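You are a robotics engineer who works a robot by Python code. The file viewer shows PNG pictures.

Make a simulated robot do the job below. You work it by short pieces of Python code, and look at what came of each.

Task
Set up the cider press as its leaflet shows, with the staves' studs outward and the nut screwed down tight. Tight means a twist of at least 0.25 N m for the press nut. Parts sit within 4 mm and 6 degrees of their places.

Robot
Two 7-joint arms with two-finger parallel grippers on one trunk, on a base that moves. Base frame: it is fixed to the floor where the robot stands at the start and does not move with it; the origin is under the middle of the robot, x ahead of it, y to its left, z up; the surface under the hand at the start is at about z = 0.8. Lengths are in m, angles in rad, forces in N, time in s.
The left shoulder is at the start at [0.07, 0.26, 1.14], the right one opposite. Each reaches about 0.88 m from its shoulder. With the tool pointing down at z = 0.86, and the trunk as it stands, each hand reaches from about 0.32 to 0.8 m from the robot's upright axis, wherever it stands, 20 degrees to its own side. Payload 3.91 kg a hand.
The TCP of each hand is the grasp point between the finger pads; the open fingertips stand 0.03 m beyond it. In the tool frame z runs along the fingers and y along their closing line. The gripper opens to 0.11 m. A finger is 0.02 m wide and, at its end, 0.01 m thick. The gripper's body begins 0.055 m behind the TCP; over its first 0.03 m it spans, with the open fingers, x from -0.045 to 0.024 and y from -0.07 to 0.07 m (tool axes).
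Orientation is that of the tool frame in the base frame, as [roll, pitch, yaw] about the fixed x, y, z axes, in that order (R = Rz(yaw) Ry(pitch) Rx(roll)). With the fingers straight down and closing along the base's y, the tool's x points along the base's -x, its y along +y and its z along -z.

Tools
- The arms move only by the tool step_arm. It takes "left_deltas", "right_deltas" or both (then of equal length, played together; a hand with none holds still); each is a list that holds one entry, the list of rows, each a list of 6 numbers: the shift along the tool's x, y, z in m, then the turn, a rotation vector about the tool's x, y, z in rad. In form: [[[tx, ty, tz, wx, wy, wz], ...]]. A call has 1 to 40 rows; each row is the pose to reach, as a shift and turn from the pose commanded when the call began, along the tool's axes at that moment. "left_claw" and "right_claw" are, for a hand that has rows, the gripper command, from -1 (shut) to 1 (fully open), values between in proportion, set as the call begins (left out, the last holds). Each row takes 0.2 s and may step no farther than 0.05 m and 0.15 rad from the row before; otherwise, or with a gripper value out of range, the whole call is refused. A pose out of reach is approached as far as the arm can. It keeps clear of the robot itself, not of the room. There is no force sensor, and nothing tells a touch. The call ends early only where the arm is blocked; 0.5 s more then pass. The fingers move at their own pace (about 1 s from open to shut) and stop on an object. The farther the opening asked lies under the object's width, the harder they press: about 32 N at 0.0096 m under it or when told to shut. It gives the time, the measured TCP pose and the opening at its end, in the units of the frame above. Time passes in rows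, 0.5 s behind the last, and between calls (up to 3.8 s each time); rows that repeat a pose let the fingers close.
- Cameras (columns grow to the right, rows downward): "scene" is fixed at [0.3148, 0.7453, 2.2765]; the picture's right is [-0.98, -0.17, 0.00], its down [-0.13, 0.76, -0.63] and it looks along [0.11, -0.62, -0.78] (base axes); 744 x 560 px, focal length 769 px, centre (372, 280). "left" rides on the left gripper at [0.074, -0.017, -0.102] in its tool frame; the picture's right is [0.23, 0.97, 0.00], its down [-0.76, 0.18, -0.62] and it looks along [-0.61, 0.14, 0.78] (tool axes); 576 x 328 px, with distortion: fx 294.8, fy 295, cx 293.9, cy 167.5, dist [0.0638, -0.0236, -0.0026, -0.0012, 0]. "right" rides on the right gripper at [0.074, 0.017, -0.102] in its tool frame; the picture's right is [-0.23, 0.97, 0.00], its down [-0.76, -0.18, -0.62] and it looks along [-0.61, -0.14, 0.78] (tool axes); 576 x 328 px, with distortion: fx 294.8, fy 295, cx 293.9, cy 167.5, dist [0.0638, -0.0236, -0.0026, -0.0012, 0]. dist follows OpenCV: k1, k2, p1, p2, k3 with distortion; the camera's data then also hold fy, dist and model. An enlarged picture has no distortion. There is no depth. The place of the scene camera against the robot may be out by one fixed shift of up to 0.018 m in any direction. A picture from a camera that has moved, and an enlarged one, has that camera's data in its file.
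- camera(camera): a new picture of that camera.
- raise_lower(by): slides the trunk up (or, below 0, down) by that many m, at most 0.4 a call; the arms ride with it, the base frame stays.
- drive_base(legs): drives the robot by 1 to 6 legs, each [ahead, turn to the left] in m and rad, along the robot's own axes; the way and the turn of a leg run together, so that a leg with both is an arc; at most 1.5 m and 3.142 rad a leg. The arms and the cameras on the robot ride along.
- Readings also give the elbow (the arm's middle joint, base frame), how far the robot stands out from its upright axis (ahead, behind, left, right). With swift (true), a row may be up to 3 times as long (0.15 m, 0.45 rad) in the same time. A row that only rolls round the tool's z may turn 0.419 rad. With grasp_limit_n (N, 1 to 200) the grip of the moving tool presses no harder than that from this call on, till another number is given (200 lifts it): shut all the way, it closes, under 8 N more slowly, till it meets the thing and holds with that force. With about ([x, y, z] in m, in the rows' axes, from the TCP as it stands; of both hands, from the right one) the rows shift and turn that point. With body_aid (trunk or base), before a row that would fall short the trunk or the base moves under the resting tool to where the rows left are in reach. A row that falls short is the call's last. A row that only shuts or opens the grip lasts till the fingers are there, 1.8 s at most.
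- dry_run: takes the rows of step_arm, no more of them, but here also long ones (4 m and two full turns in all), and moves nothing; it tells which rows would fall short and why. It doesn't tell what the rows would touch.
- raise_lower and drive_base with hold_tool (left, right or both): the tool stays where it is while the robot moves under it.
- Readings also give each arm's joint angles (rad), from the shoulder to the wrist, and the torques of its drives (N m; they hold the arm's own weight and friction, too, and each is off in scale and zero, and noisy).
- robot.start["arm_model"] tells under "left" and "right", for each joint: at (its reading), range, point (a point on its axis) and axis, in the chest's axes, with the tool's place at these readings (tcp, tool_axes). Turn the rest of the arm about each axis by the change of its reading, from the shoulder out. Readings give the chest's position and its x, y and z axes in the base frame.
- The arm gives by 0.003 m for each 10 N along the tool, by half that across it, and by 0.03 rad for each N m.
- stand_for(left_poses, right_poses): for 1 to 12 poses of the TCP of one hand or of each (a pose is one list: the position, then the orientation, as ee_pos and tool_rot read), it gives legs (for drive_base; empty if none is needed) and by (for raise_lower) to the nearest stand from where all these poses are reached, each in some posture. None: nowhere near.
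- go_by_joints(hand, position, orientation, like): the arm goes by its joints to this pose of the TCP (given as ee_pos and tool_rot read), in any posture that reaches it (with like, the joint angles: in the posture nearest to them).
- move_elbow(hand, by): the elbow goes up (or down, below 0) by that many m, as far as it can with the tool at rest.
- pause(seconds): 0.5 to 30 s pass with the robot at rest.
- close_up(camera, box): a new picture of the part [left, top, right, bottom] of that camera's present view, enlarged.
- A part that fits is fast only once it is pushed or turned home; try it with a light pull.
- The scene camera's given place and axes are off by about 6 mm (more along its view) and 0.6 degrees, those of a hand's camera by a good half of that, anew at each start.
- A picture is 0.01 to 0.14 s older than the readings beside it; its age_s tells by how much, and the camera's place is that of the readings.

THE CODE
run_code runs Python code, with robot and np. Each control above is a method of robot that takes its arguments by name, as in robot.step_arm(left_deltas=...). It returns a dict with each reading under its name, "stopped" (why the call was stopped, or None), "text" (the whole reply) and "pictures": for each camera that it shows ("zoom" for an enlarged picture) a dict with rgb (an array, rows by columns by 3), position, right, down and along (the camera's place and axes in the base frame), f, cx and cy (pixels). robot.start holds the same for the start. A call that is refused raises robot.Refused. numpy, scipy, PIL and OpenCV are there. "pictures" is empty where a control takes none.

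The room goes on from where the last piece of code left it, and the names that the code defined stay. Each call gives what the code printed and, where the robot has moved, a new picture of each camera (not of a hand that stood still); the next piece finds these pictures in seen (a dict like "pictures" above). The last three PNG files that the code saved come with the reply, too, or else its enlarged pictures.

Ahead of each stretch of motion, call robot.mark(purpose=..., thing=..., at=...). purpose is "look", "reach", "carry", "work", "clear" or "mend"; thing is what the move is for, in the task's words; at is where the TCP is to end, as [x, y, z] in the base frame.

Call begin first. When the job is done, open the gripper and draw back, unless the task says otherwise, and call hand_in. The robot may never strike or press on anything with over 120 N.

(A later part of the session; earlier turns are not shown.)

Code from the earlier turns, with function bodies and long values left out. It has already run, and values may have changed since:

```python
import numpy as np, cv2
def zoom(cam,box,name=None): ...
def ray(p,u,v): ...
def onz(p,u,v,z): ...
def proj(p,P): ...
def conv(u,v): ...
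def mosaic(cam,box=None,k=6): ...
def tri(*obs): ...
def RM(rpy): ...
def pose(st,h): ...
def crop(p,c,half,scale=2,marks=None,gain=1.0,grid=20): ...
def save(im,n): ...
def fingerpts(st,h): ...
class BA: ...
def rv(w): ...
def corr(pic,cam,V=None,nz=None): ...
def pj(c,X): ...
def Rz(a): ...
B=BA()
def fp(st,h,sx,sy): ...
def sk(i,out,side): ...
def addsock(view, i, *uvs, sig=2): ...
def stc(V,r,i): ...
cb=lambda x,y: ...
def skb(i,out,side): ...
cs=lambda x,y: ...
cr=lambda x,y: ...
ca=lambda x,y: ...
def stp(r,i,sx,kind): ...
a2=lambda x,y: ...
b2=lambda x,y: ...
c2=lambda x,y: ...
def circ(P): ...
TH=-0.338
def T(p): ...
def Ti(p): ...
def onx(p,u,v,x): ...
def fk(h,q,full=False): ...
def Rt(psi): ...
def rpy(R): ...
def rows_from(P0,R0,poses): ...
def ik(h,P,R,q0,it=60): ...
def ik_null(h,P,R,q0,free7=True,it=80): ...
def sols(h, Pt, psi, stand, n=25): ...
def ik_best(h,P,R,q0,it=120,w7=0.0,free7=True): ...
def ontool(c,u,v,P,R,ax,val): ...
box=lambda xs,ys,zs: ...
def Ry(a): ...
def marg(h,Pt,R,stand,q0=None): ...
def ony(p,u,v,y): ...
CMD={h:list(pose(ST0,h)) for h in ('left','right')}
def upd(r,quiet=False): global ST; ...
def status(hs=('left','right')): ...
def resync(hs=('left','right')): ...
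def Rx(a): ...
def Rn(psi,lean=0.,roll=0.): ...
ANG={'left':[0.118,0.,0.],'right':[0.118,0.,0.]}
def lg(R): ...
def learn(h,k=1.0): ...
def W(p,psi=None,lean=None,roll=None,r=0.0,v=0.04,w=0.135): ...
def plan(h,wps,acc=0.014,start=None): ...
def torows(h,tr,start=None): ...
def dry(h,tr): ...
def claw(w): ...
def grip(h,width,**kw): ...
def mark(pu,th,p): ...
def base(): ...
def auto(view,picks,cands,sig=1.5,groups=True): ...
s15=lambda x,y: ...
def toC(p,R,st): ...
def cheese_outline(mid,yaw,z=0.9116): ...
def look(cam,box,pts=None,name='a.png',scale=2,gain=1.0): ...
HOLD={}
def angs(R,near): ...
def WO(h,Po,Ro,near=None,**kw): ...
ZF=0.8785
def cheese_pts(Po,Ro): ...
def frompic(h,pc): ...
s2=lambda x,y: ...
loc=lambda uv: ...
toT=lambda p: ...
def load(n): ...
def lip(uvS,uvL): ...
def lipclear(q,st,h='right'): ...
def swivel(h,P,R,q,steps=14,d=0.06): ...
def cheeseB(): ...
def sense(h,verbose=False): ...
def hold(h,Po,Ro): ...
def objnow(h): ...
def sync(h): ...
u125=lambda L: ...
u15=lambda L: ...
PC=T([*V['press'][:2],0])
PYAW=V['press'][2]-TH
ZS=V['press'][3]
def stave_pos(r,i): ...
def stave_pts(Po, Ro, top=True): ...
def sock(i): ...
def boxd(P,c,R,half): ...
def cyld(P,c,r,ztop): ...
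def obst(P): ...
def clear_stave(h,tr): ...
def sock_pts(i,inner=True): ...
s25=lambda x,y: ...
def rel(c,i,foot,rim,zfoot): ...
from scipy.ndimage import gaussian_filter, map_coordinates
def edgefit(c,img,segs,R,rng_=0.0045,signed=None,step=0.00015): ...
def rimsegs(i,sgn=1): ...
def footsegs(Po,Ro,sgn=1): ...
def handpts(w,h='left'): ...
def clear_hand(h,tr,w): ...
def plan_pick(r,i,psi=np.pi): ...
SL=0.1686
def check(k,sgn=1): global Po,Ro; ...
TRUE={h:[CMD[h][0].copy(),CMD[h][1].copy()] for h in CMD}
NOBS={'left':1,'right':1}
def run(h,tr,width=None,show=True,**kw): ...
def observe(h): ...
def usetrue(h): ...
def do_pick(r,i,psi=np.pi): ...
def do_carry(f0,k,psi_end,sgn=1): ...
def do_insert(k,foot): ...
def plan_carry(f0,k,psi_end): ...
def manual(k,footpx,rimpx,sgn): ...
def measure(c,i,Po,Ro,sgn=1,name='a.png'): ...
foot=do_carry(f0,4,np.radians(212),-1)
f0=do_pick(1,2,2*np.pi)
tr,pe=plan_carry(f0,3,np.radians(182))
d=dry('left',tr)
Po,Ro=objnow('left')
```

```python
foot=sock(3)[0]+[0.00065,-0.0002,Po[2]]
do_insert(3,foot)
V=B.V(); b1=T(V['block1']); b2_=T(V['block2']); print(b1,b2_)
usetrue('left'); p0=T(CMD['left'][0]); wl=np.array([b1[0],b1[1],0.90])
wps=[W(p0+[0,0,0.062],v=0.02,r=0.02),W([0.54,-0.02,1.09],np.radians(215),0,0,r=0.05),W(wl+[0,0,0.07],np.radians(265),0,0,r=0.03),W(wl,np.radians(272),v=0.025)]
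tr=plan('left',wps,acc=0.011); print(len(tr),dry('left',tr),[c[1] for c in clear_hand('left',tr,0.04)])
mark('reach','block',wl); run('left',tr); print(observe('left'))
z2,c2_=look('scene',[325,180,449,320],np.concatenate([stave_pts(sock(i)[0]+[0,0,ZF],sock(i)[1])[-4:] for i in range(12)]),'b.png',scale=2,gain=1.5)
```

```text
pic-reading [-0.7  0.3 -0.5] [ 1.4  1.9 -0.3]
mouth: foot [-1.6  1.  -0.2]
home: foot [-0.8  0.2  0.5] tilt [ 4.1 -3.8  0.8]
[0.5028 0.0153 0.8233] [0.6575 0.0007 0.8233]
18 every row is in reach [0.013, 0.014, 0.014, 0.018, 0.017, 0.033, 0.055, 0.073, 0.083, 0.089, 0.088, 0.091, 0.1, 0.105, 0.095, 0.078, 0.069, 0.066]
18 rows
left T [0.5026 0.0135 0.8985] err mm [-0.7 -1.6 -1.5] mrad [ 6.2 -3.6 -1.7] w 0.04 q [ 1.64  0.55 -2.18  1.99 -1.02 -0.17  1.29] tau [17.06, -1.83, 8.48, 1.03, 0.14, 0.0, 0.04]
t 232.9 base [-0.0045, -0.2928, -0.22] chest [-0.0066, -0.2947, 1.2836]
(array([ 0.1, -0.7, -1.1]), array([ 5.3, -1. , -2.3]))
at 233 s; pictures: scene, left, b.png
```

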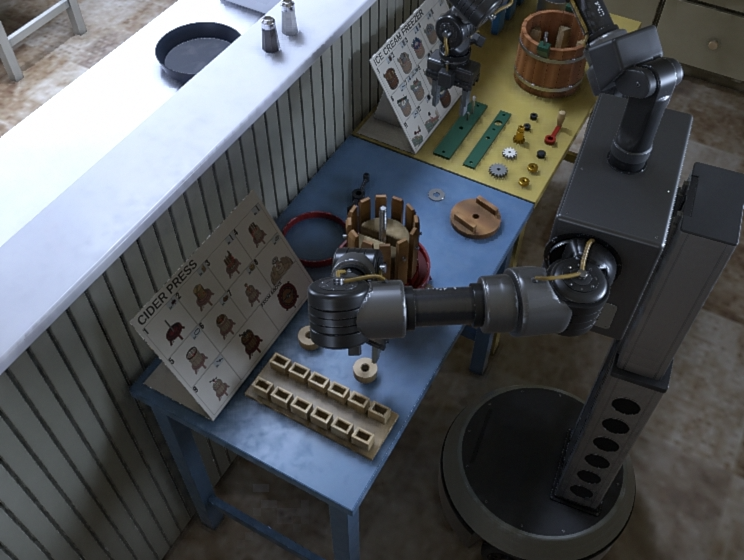

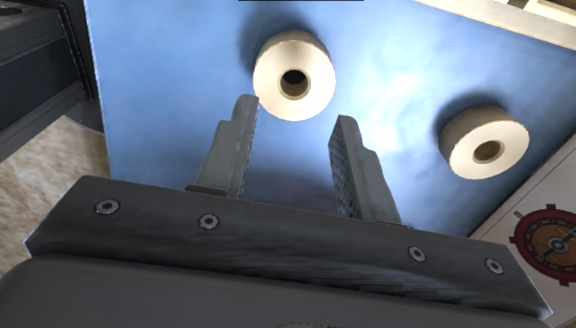

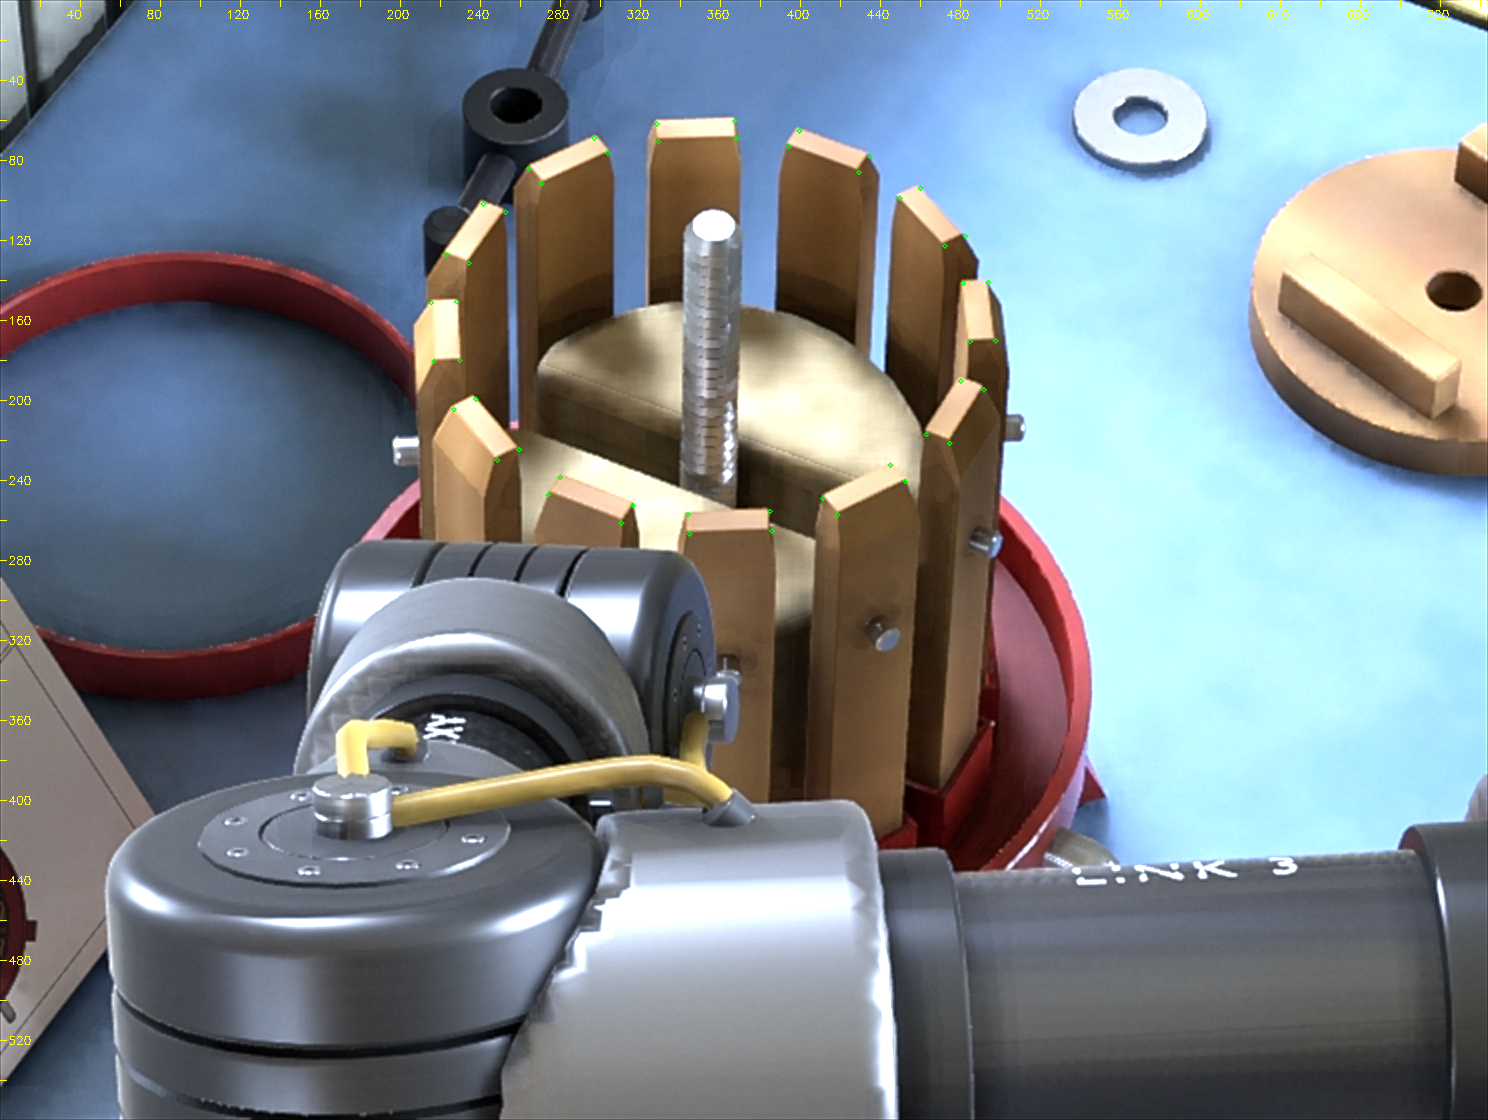

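```python
V=B.V(); cams=[B.camera(n,V) for n in ('S0','R0','L1','R1')]
def ring(c,r,z,n=48): return np.array([[c[0]+r*np.cos(a),c[1]+r*np.sin(a),z] for a in np.linspace(0,2*np.pi,n,endpoint=False)])
def redness(c):
    rgb=c['rgb'].astype(float); return gaussian_filter(np.clip((rgb[...,0]-rgb[...,2])/(rgb[...,0]+rgb[...,2]+10),-0.2,0.3),0.8)
RED=[redness(c) for c in cams]
from scipy.optimize import minimize
from scipy.ndimage import binary_dilation
# silhouette fit: model mask of a thin tube against the red mask
def tube_mask(c,p,shape,ss=2):
    m=np.zeros((shape[0]*ss,shape[1]*ss),np.uint8); n=96
    A=[((proj(c,ring(p,r,z,n))+.5)*ss-.5) for r in (p[2],p[3]) for z in (p[4],p[5])]
    for i in range(n):
        j=(i+1)%n; pts_=np.array([a[k] for a in A for k in (i,j)],np.float32); cv2.fillConvexPoly(m,(cv2.convexHull(pts_)*16).astype(np.int32),255,cv2.LINE_8,4)
    return cv2.resize(m,(shape[1],shape[0]),interpolation=cv2.INTER_AREA)/255.
p0_=np.array([0.6715,-0.5195,0.0855,0.0885,0.801,0.821]); subs=[]
for c,rd in zip(cams,RED):
    U=proj(c,np.r_[ring(p0_,0.1,0.8),ring(p0_,0.1,0.83)]); l,t=np.maximum(U.min(0).astype(int),0); r_,b=U.max(0).astype(int)
    cc=dict(c); cc['cx']=c['cx']-l; cc['cy']=c['cy']-t; img=(rd[t:b,l:r_]+0.2)/0.5
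    tray=np.zeros(img.shape,np.uint8); cv2.fillConvexPoly(tray,cv2.convexHull(proj(cc,np.r_[ring(V['press'],0.125,0.86),ring(V['press'],0.125,0.91)]).astype(np.int32)),1)
    wgt=(tray==0)&(c['rgb'][t:b,l:r_].astype(int).sum(2)>0)
    if c is cams[0]: wgt&=~((np.arange(img.shape[0])[:,None]+t-535)>1.52*(np.arange(img.shape[1])[None]+l-137)-8)
    subs.append((cc,img,wgt))
def cost(p): return sum((((tube_mask(cc,p,img.shape)-img)**2)*w).sum() for cc,img,w in subs)
res=minimize(lambda x:cost(p0_+x*1e-3),np.zeros(6),method='Powell',options=dict(xtol=0.05,ftol=1e-4,maxfev=500)); hp=p0_+res.x*1e-3; print(hp,T([*hp[:2],0]))
ims=[crop(c,proj(c,[*hp[:2],0.81])[0],(230,190),2,proj(c,np.r_[ring(hp,hp[2],hp[5],24),ring(hp,hp[3],hp[5],24),ring(hp,hp[3],hp[4],24)]),gain=1.8,grid=0) for c in cams]
save(np.concatenate([np.concatenate(ims[:2],1),np.concatenate(ims[2:],1)],0),'a.png')
```

```text
[ 0.6732 -0.5192  0.0838  0.0873  0.8016  0.8219] [ 0.8073 -0.2666  0.    ]
at 233 s; pictures: a.png
```

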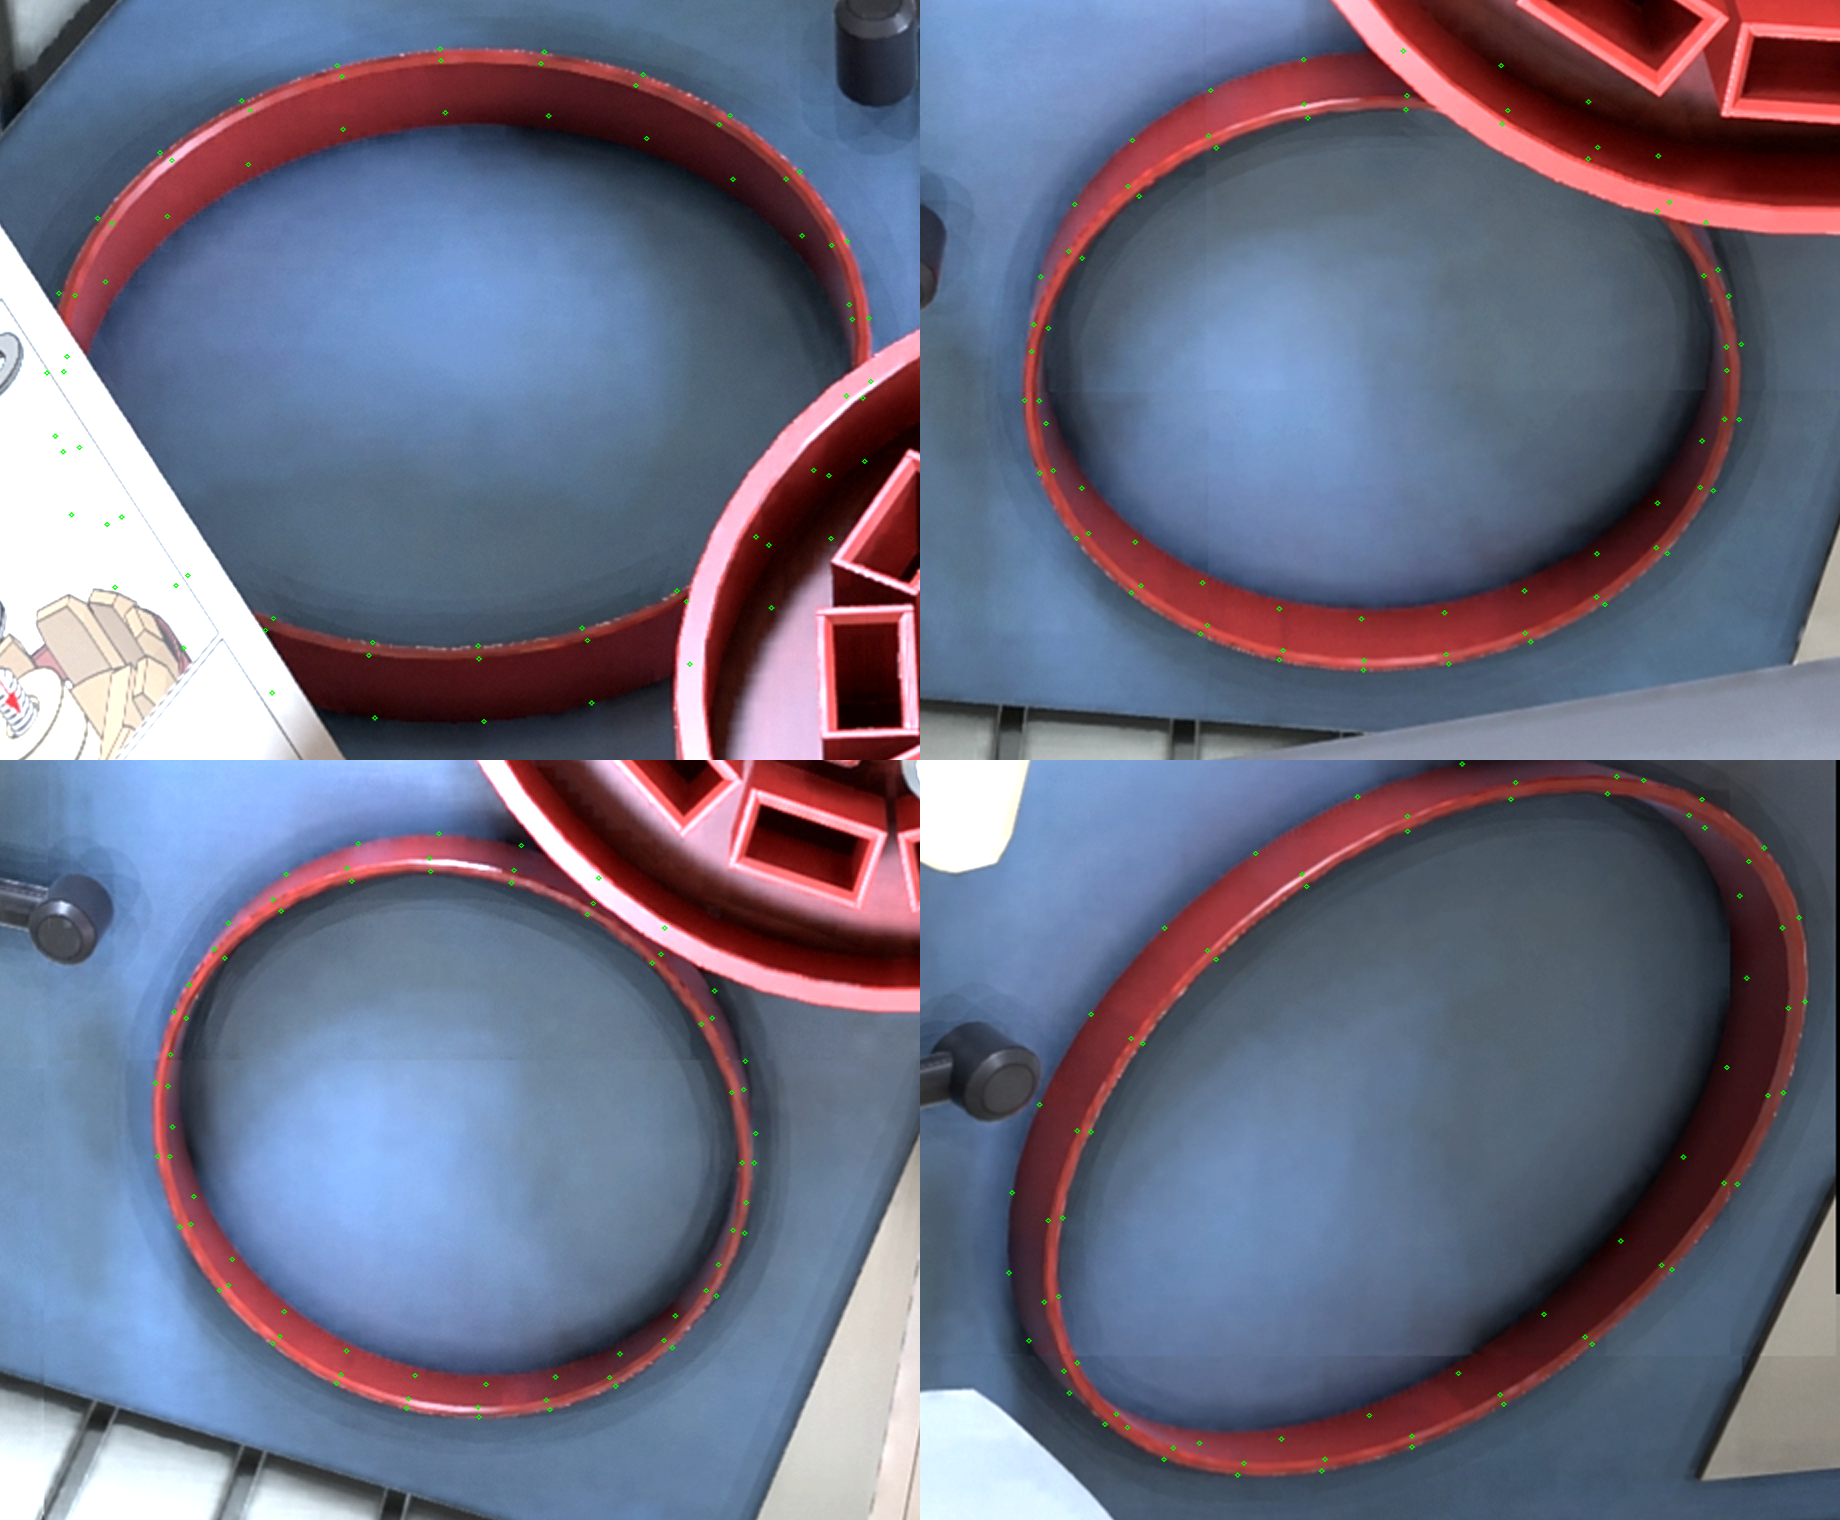

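```python
HC=T([*hp[:2],0]); HC[2]=0.8016; HR=0.0855; HH=0.020
az=PYAW+np.radians(225); er=np.array([np.cos(az),np.sin(az),0]); psiH=az-np.pi/2
gH=HC+er*HR; gH[2]=0.8218-0.011+0.03; print(gH,np.degrees(psiH))
TRUE['right']=list(sense('right')); NOBS['right']=1; usetrue('right'); print(T(CMD['right'][0]),ANG['right'])
hovH=gH+[0,0,0.028]
wps=[W([0.725,-0.385,0.99],psiH-0.1,0,0,r=0.05),W(gH+[0,0,0.08],psiH,r=0.02,v=0.03),W(hovH,v=0.018)]
tr=plan('right',wps,acc=0.01); print(len(tr),dry('right',tr),[c for c in clear_hand('right',tr,0.05)])
mark('reach','hoop',gH); run('right',tr,width=0.024); print(observe('right'))
def hoop_pts(Po,Ro,n=72): return np.array([Ti(Po+Ro@[r*np.cos(a),r*np.sin(a),z]) for r,z in((0.084,HH),(0.087,HH),(0.087,0)) for a in np.linspace(0,2*np.pi,n,endpoint=False)])
z,c=look('right',[60,0,410,200],hoop_pts(HC,np.eye(3)),scale=2.5,gain=1.3)
```

```text
[ 0.7491 -0.3293  0.8408] 137.09002001755744
[ 0.5794 -0.519   1.1703] [np.float64(1.566369472056477), np.float64(-0.002146563196095963), np.float64(0.0012741979067539821)]
15 every row is in reach [('s9', 0.229), ('s9', 0.218), ('s9', 0.201), ('s9', 0.179), ('s10', 0.16), ('s10', 0.134), ('s10', 0.113), ('s10', 0.097), ('s10', 0.088), ('s10', 0.081), ('tray', 0.072), ('tray', 0.067), ('tray', 0.056), ('tray', 0.046), ('tray', 0.043)]
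15 rows
right T [ 0.749 -0.33   0.869] err mm [-0.3 -0.7  0.2] mrad [-3.8 -1.3 -1.1] w 0.0237 q [ 1.47 -0.04 -2.22  0.74 -1.03  0.38  0.21] tau [20.57, -0.17, 4.05, -1.5, 0.05, -0.08, -0.06]
t 236.4 base [-0.0045, -0.2928, -0.22] chest [-0.0068, -0.2954, 1.2878]
(array([ 0.7, -0.3,  0.1]), array([-3.3, -2.6, -0.6]))
at 236 s; pictures: scene, right, a.png
```

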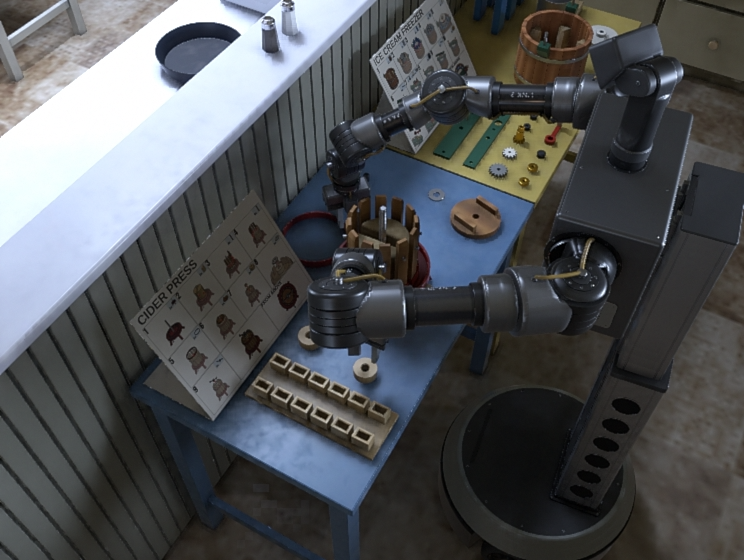

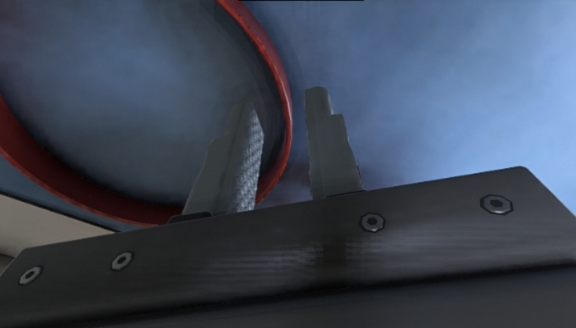

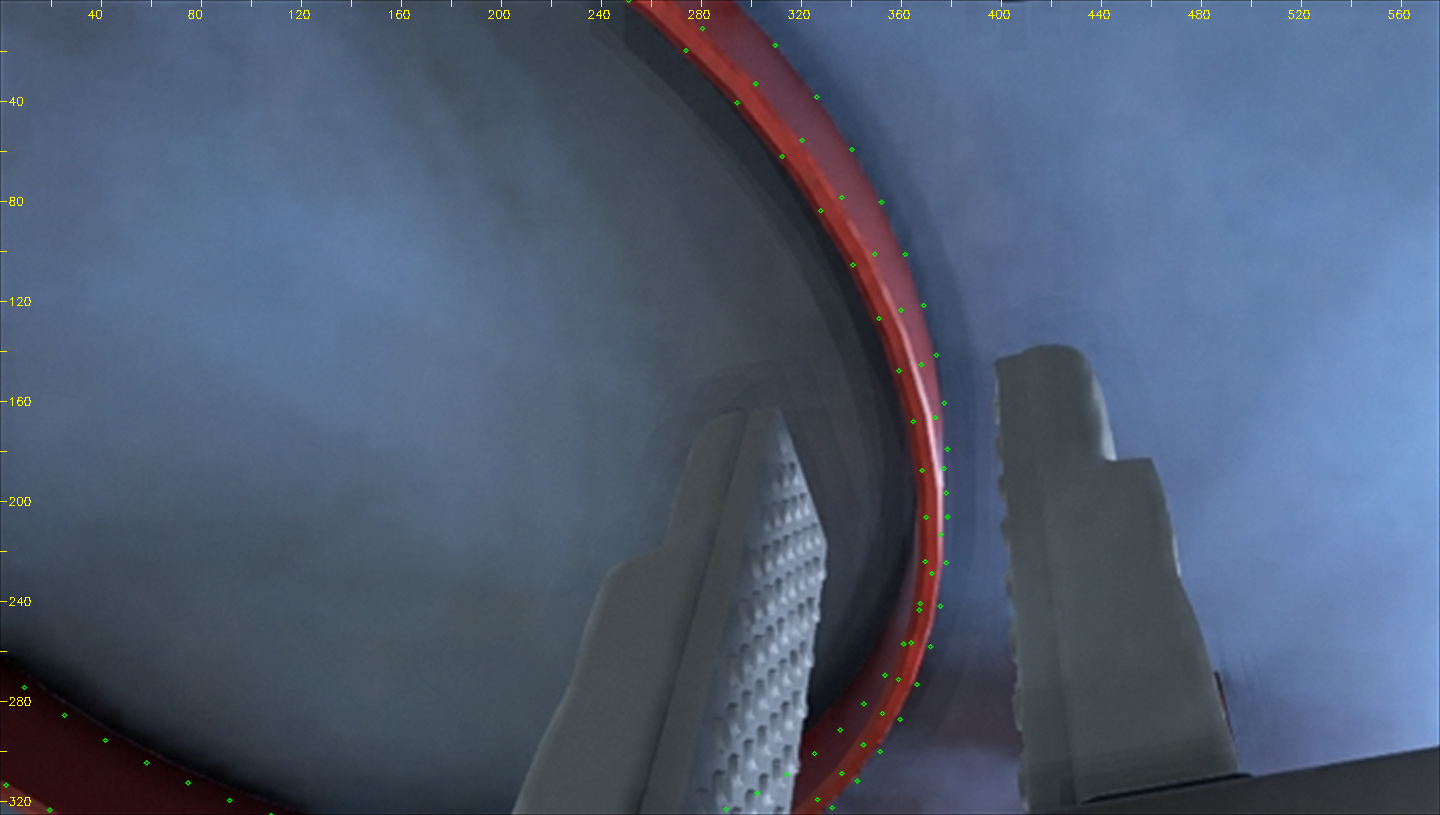

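```python
usetrue('right'); run('right',plan('right',[W(gH,psiH,0,0,v=0.01)],acc=0.007))
grip('right',0.0); hold('right',HC,np.eye(3))
zA=zoom('right',[0,0,410,233])
usetrue('right'); up=gH+[0,-0.003,0.06]
mark('carry','hoop',up); run('right',plan('right',[W(up,v=0.015)],acc=0.006))
Po,Ro=objnow('right'); print(Po,lg(Ro))
z,c=look('right',[0,0,410,233],hoop_pts(Po,Ro),scale=2.5,gain=1.3)
z2,c2_=look('scene',[270,170,370,270],hoop_pts(Po,Ro,36),'b.png',scale=1.6,gain=1.7)
```

```text
5 rows
right T [ 0.7477 -0.3289  0.841 ] err mm [-1.2  0.8  0.2] mrad [-3.8 -1.3 -1.1] w 0.0237 q [ 1.4  -0.08 -2.26  0.63 -1.    0.41  0.18] tau [20.5, -0.73, 3.35, -1.88, 0.02, -0.09, -0.05]
t 237.8 base [-0.0045, -0.2928, -0.22] chest [-0.0068, -0.2954, 1.2878]
1 rows
right T [ 0.7477 -0.3287  0.8407] err mm [-1.1  1.  -0.1] mrad [-3.8 -1.3 -1.1] w 0.0035 q [ 1.4  -0.08 -2.26  0.62 -1.    0.42  0.18] tau [20.17, -0.49, 3.39, -2.03, 0.08, -0.07, -0.1]
t 238.5 base [-0.0045, -0.2928, -0.22] chest [-0.0068, -0.2954, 1.2878]
pic-reading [ 0.5  0.8 -0.3] [ 1.8  2.2 -0.2]
7 rows
right T [ 0.7485 -0.3323  0.9   ] err mm [-0.5  0.1 -0.8] mrad [ 0.5  5.5 -1.1] w 0.0035 q [ 1.53  0.   -2.16  0.82 -1.09  0.36  0.22] tau [21.52, -0.51, 5.03, -2.23, 0.14, -0.05, -0.1]
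t 240.9 base [-0.0045, -0.2928, -0.22] chest [-0.0064, -0.2956, 1.2878]
[ 0.808  -0.2702  0.8607] [ 0.0009  0.0064 -0.0002]
at 241 s; pictures: scene, right, a.png, b.png
```

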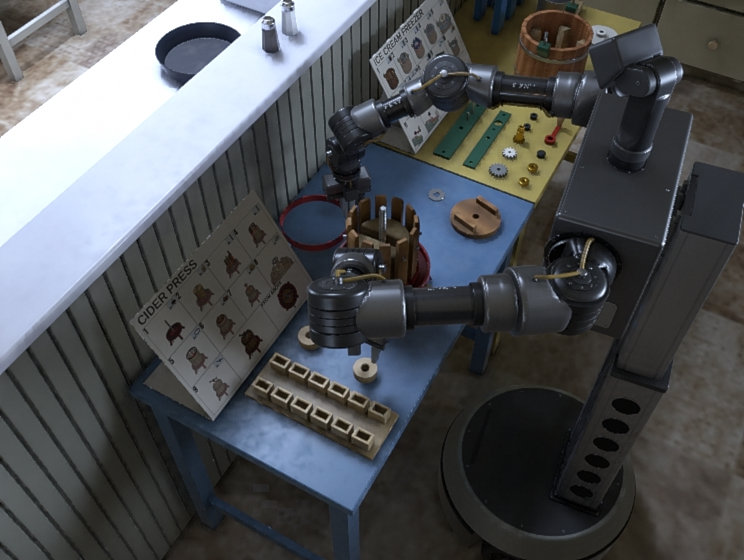

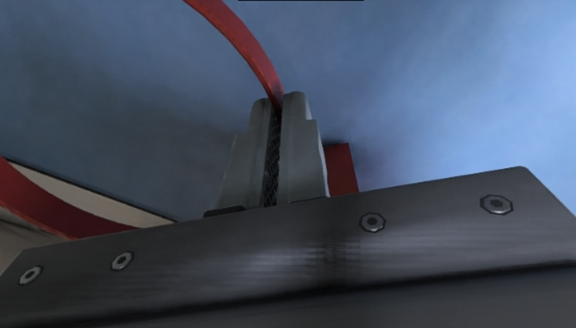

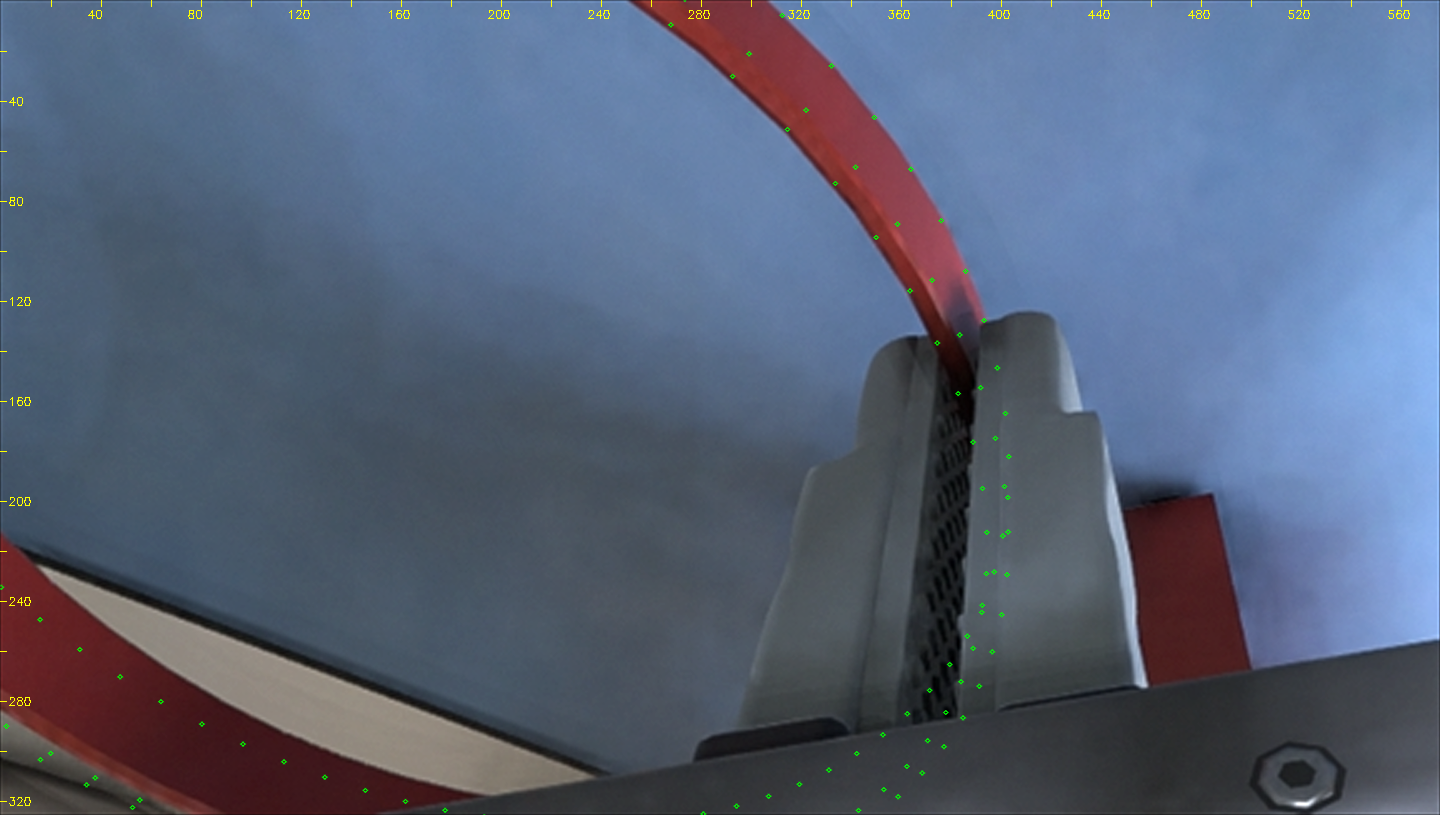

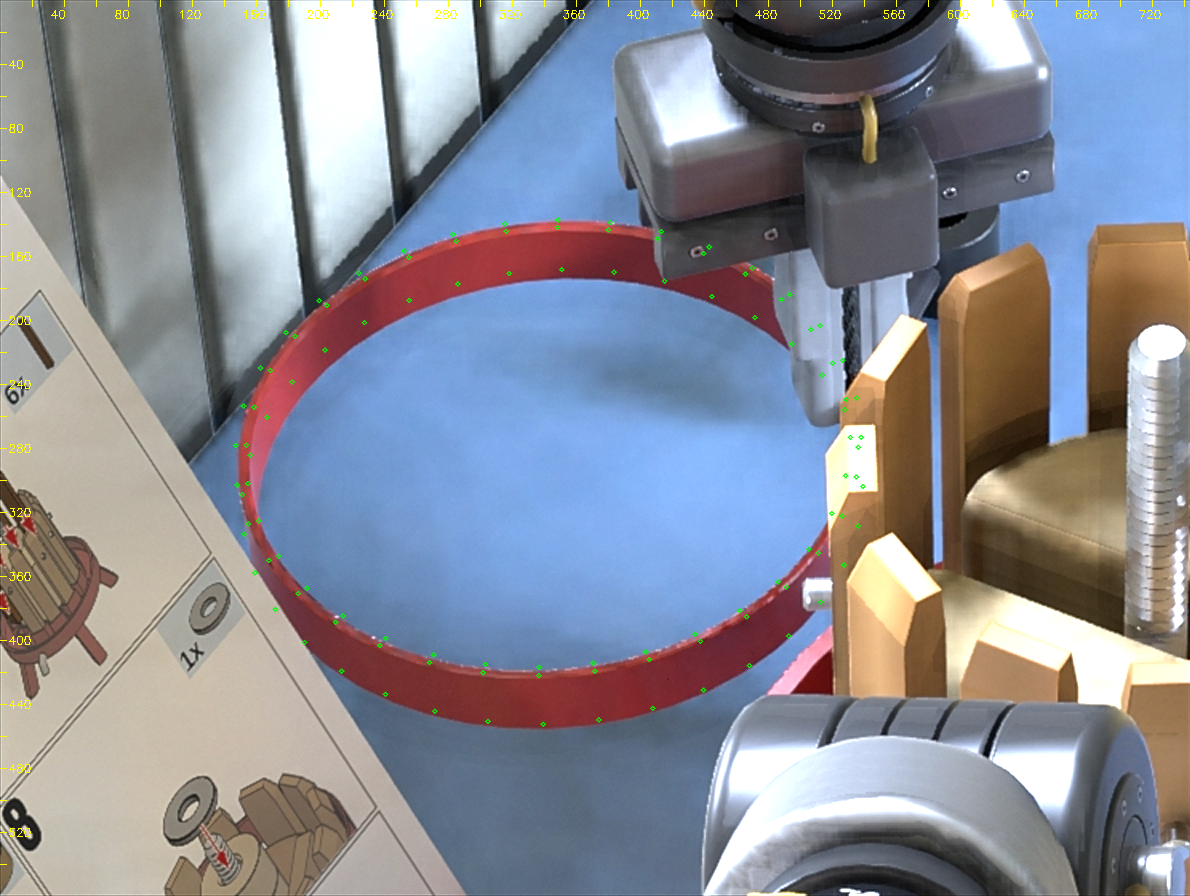

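```python
def tube_mask2(c,Po,Ro,shape,ri=0.0839,ro=0.0872,h=0.0202,ss=2,n=96):
    m=np.zeros((shape[0]*ss,shape[1]*ss),np.uint8); a=np.linspace(0,2*np.pi,n,endpoint=False)
    A=[]
    for r in (ri,ro):
        for zz in (0,h):
            X=(Po+np.stack([r*np.cos(a),r*np.sin(a),0*a+zz],1)@Ro.T)@Rz(TH).T; dep=(X-c['position'])@c['along']
            U=(proj(c,X)+.5)*ss-.5; U[dep<0.02]=np.nan; A.append(U)
    for i in range(n):
        j=(i+1)%n; pts_=np.array([q[k] for q in A for k in (i,j)],np.float32)
        if np.isfinite(pts_).all() and np.abs(pts_).max()<2e4: cv2.fillConvexPoly(m,(cv2.convexHull(pts_)*16).astype(np.int32),255,cv2.LINE_8,4)
    return cv2.resize(m,(shape[1],shape[0]),interpolation=cv2.INTER_AREA)/255.
def polymask(shape,polys,s):
    m=np.zeros(shape,np.uint8)
    for p_ in polys: cv2.fillPoly(m,[(np.array(p_)/s).astype(np.int32)],1)
    return m>0
w1=polymask(z['rgb'].shape[:2],[[(560,0),(1100,0),(1050,300),(800,320)],[(0,500),(560,780),(380,810),(0,810)]],2.5)
w2=polymask(z2['rgb'].shape[:2],[[(230,400),(400,200),(630,200),(640,300),(800,380),(790,640),(690,760),(400,760),(225,500)]],1.6)
subs=[(c,(redness(c)+0.2)/0.5,w1),(c2_,(redness(c2_)+0.2)/0.5,w2)]
def unp(x): return Po+x[:3]*1e-3,rv(np.array([x[3],x[4],0])*0.01)@Ro
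cost=lambda x:sum((((tube_mask2(cc,*unp(x),img.shape)-np.clip((img-0.5)*3+.5,0,1))**2)*w).sum() for cc,img,w in subs)
res=minimize(cost,np.zeros(5),method='Powell',options=dict(xtol=0.03,ftol=1e-4,maxfev=600)); print(res.x,res.fun,cost(np.zeros(5)))
Ph,Rh=unp(res.x); print(Ph,lg(Rh))
save(np.concatenate([crop(z,(288,163),(288,163),1.55,proj(c,hoop_pts(Ph,Rh)),gain=1.3),crop(z2,(350,300),(288,163),1.55,proj(c2_,hoop_pts(Ph,Rh,36)),gain=1.6)],1),'a.png')
```

```text
[-0.3899 -0.409  -1.4392 -2.0217  1.7336] 2987.5423096768386 6789.992005490294
[ 0.8076 -0.2706  0.8593] [-0.0193  0.0238 -0.0003]
at 241 s; pictures: a.png
```

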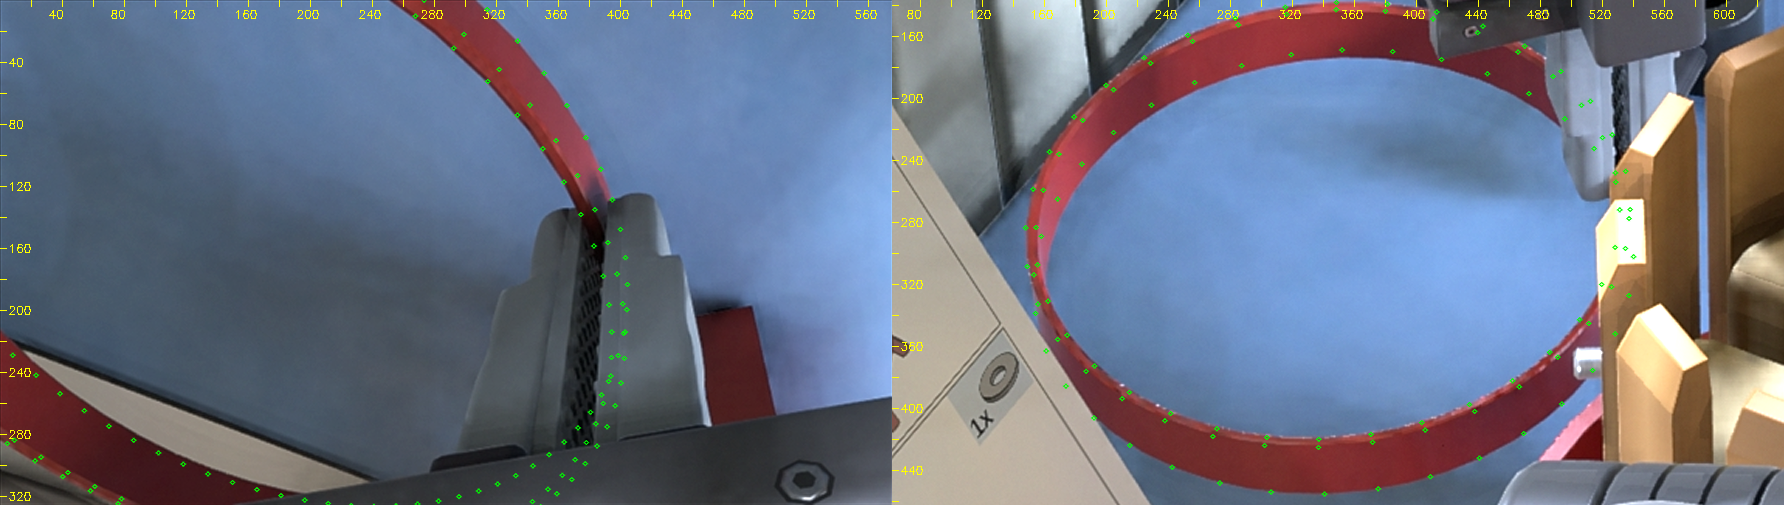

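```python
hold('right',Ph,Rh); usetrue('right'); I3=np.eye(3); ZTOP=ZF+SL; print(ZTOP)
wps=[WO('right',[0.80,-0.295,0.96],I3,r=0.04,v=0.03),WO('right',[0.775,-0.33,1.085],I3,r=0.03,v=0.035),WO('right',[0.70,-0.285,1.115],I3,r=0.03,v=0.03),WO('right',PC+[0,0,1.115],I3,r=0.02,v=0.03),WO('right',PC+[0,0,ZTOP+0.009],I3,v=0.014)]
tr=plan('right',wps,acc=0.007)
HP=np.array([[r*np.cos(a),r*np.sin(a),zz] for r in(0.084,0.087) for zz in(0,HH) for a in np.linspace(0,6.28,120)])
print(len(tr),dry('right',tr),[obst(T(p+R@HOLD['right'][0])+HP@(Rz(TH).T@R@HOLD['right'][1]).T) for p,R,a in tr],min(c[1] for c in clear_hand('right',tr,0.004)))
```

```text
pic-reading [0.8 0.9 0. ] [-0.2 -0.6 -0.6]
1.0471
22 every row is in reach [('tray', 0.023), ('tray', 0.023), ('tray', 0.022), ('tray', 0.024), ('tray', 0.042), ('s11', 0.058), ('s11', 0.057), ('s11', 0.056), ('s11', 0.056), ('s11', 0.052), ('s11', 0.052), ('spindle', 0.057), ('spindle', 0.037), ('spindle', 0.031), ('spindle', 0.036), ('spindle', 0.056), ('s6', 0.061), ('s9', 0.046), ('s9', 0.033), ('s9', 0.019), ('s9', 0.009), ('s9', 0.006)] 0.014
at 241 s; pictures: scene
```

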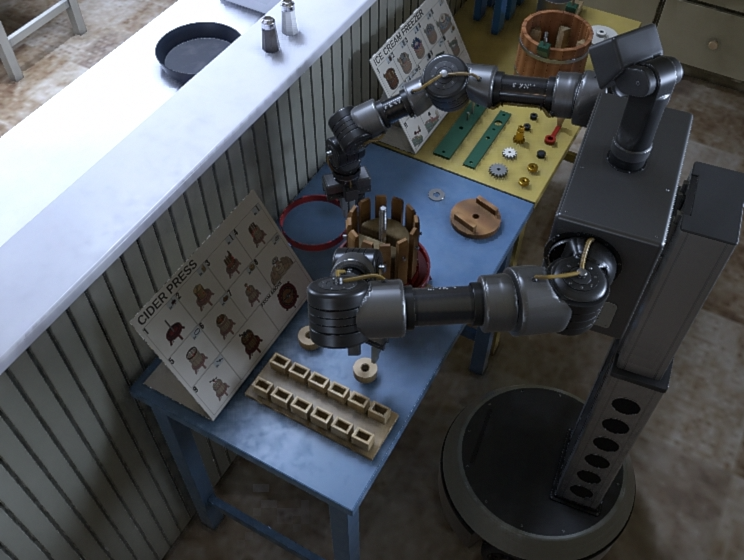

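```python
import inspect
status()
print(len(tr)); print(wps)
```

```text
left T [0.504  0.0151 0.9006] err mm [ 1.1 -0.6  0.6] mrad [ 6.9 -1.5 -1.7] w 0.04 q [ 1.64  0.55 -2.18  1.98 -1.02 -0.17  1.28] tau [17.71, -1.08, 8.55, 1.37, 0.06, -0.12, 0.09]
right T [ 0.7485 -0.3323  0.9   ] err mm [-0.5  0.1 -0.8] mrad [ 0.5  5.5 -1.1] w 0.0035 q [ 1.53  0.   -2.16  0.82 -1.09  0.36  0.22] tau [21.52, -0.51, 5.03, -2.23, 0.14, -0.05, -0.1]
t 240.9 base [-0.0045, -0.2928, -0.22] chest [-0.0064, -0.2956, 1.2878]
22
[{'p': array([ 0.7404, -0.357 ,  0.9981]), 'a': [np.float64(2.391569789919216), np.float64(0.0014698561868464743), np.float64(0.025899848285549032)], 'r': 0.04, 'v': 0.03, 'w': 0.135}, {'p': array([ 0.7154, -0.392 ,  1.1231]), 'a': [np.float64(2.391569789919216), np.float64(0.0014698561868464743), np.float64(0.025899848285549032)], 'r': 0.03, 'v': 0.035, 'w': 0.135}, {'p': array([ 0.6404, -0.347 ,  1.1531]), 'a': [np.float64(2.391569789919216), np.float64(0.0014698561868464743), np.float64(0.025899848285549032)], 'r': 0.03, 'v': 0.03, 'w': 0.135}, {'p': array([ 0.5261, -0.2744,  1.1531]), 'a': [np.float64(2.391569789919216), np.float64(0.0014698561868464743), np.float64(0.025899848285549032)], 'r': 0.02, 'v': 0.03, 'w': 0.135}, {'p': array([ 0.5261, -0.2744,  1.0942]), 'a': [np.float64(2.391569789919216), np.float64(0.0014698561868464743), np.float64(0.025899848285549032)], 'r': 0.0, 'v': 0.014, 'w': 0.135}]
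at 241 s; pictures: none, as the robot has not moved
```

```python
mark('carry','hoop',wps[-1]['p']); run('right',tr)
Po,Ro=objnow('right'); print(Po,lg(Ro))
z,c=look('scene',[325,180,449,320],hoop_pts(Po,Ro),'a.png',1)
z2,c2_=look('right',[0,0,576,328],hoop_pts(Po,Ro),'b.png',1)
```

```text
22 rows
right T [ 0.5272 -0.2748  1.0943] err mm [ 0.9 -0.8  0.1] mrad [0.6 4.1 2. ] w 0.0035 q [ 2.01  0.12 -1.88  2.   -1.15  0.27  1.18] tau [16.12, 2.4, 8.75, -1.74, 0.18, -0.31, -0.1]
t 245.6 base [-0.0045, -0.2928, -0.22] chest [-0.0045, -0.2949, 1.288]
[ 0.5861 -0.2122  1.056 ] [-0.0005  0.0045  0.0026]
at 246 s; pictures: scene, right, a.png, b.png
```

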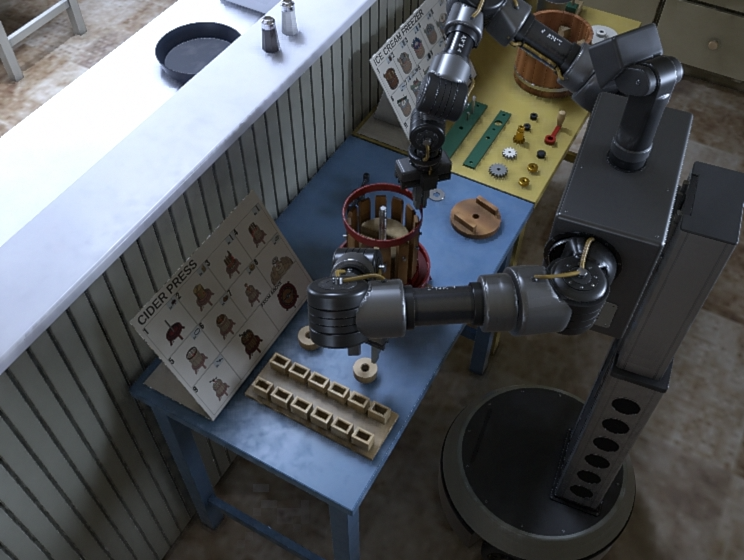

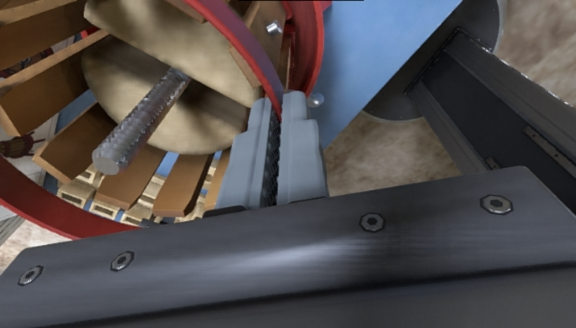

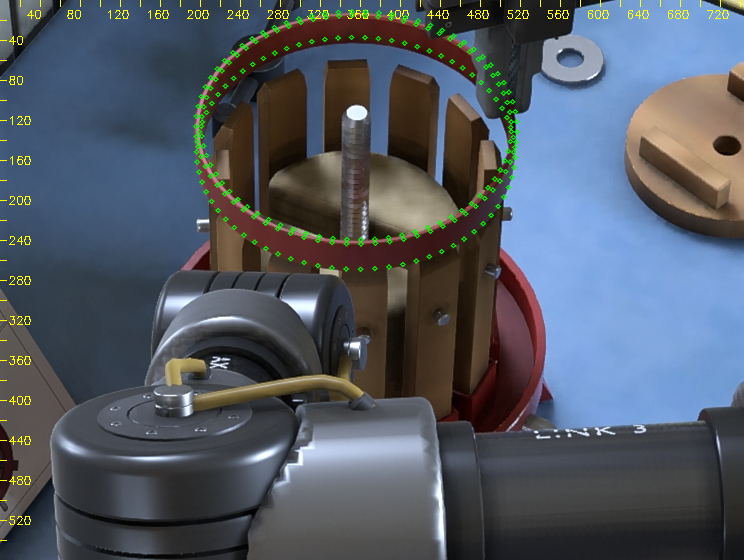

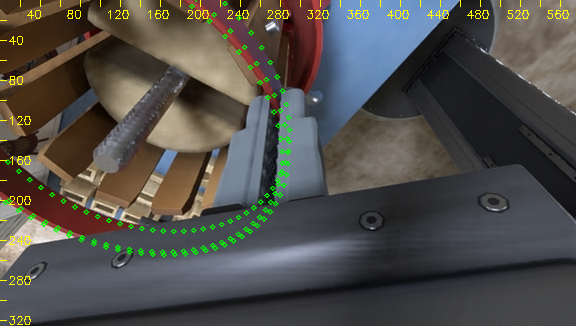

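```python
tops=[]
for i in range(12):
    cc,R,_=sock(i)
    for a in np.linspace(-0.013,0.013,5):
        for b in (-0.006,0.006):
            tops.append(Ti(cc+[0,0,ZTOP]+R@[a,b,0]))
tops=np.array(tops)
sp=ring(Ti([PC[0],PC[1],0]),0.0055,1.084)
z,c=look('right',[0,60,260,260],np.r_[tops,hoop_pts(Po,Ro,120),sp],'a.png',2)
z,c=look('right',[150,0,340,130],np.r_[tops,hoop_pts(Po,Ro,120),sp],'b.png',2)
z,c=look('scene',[335,175,429,255],np.r_[tops,sp],'c.png',2)
```

```text
at 246 s; pictures: a.png, b.png, c.png
```

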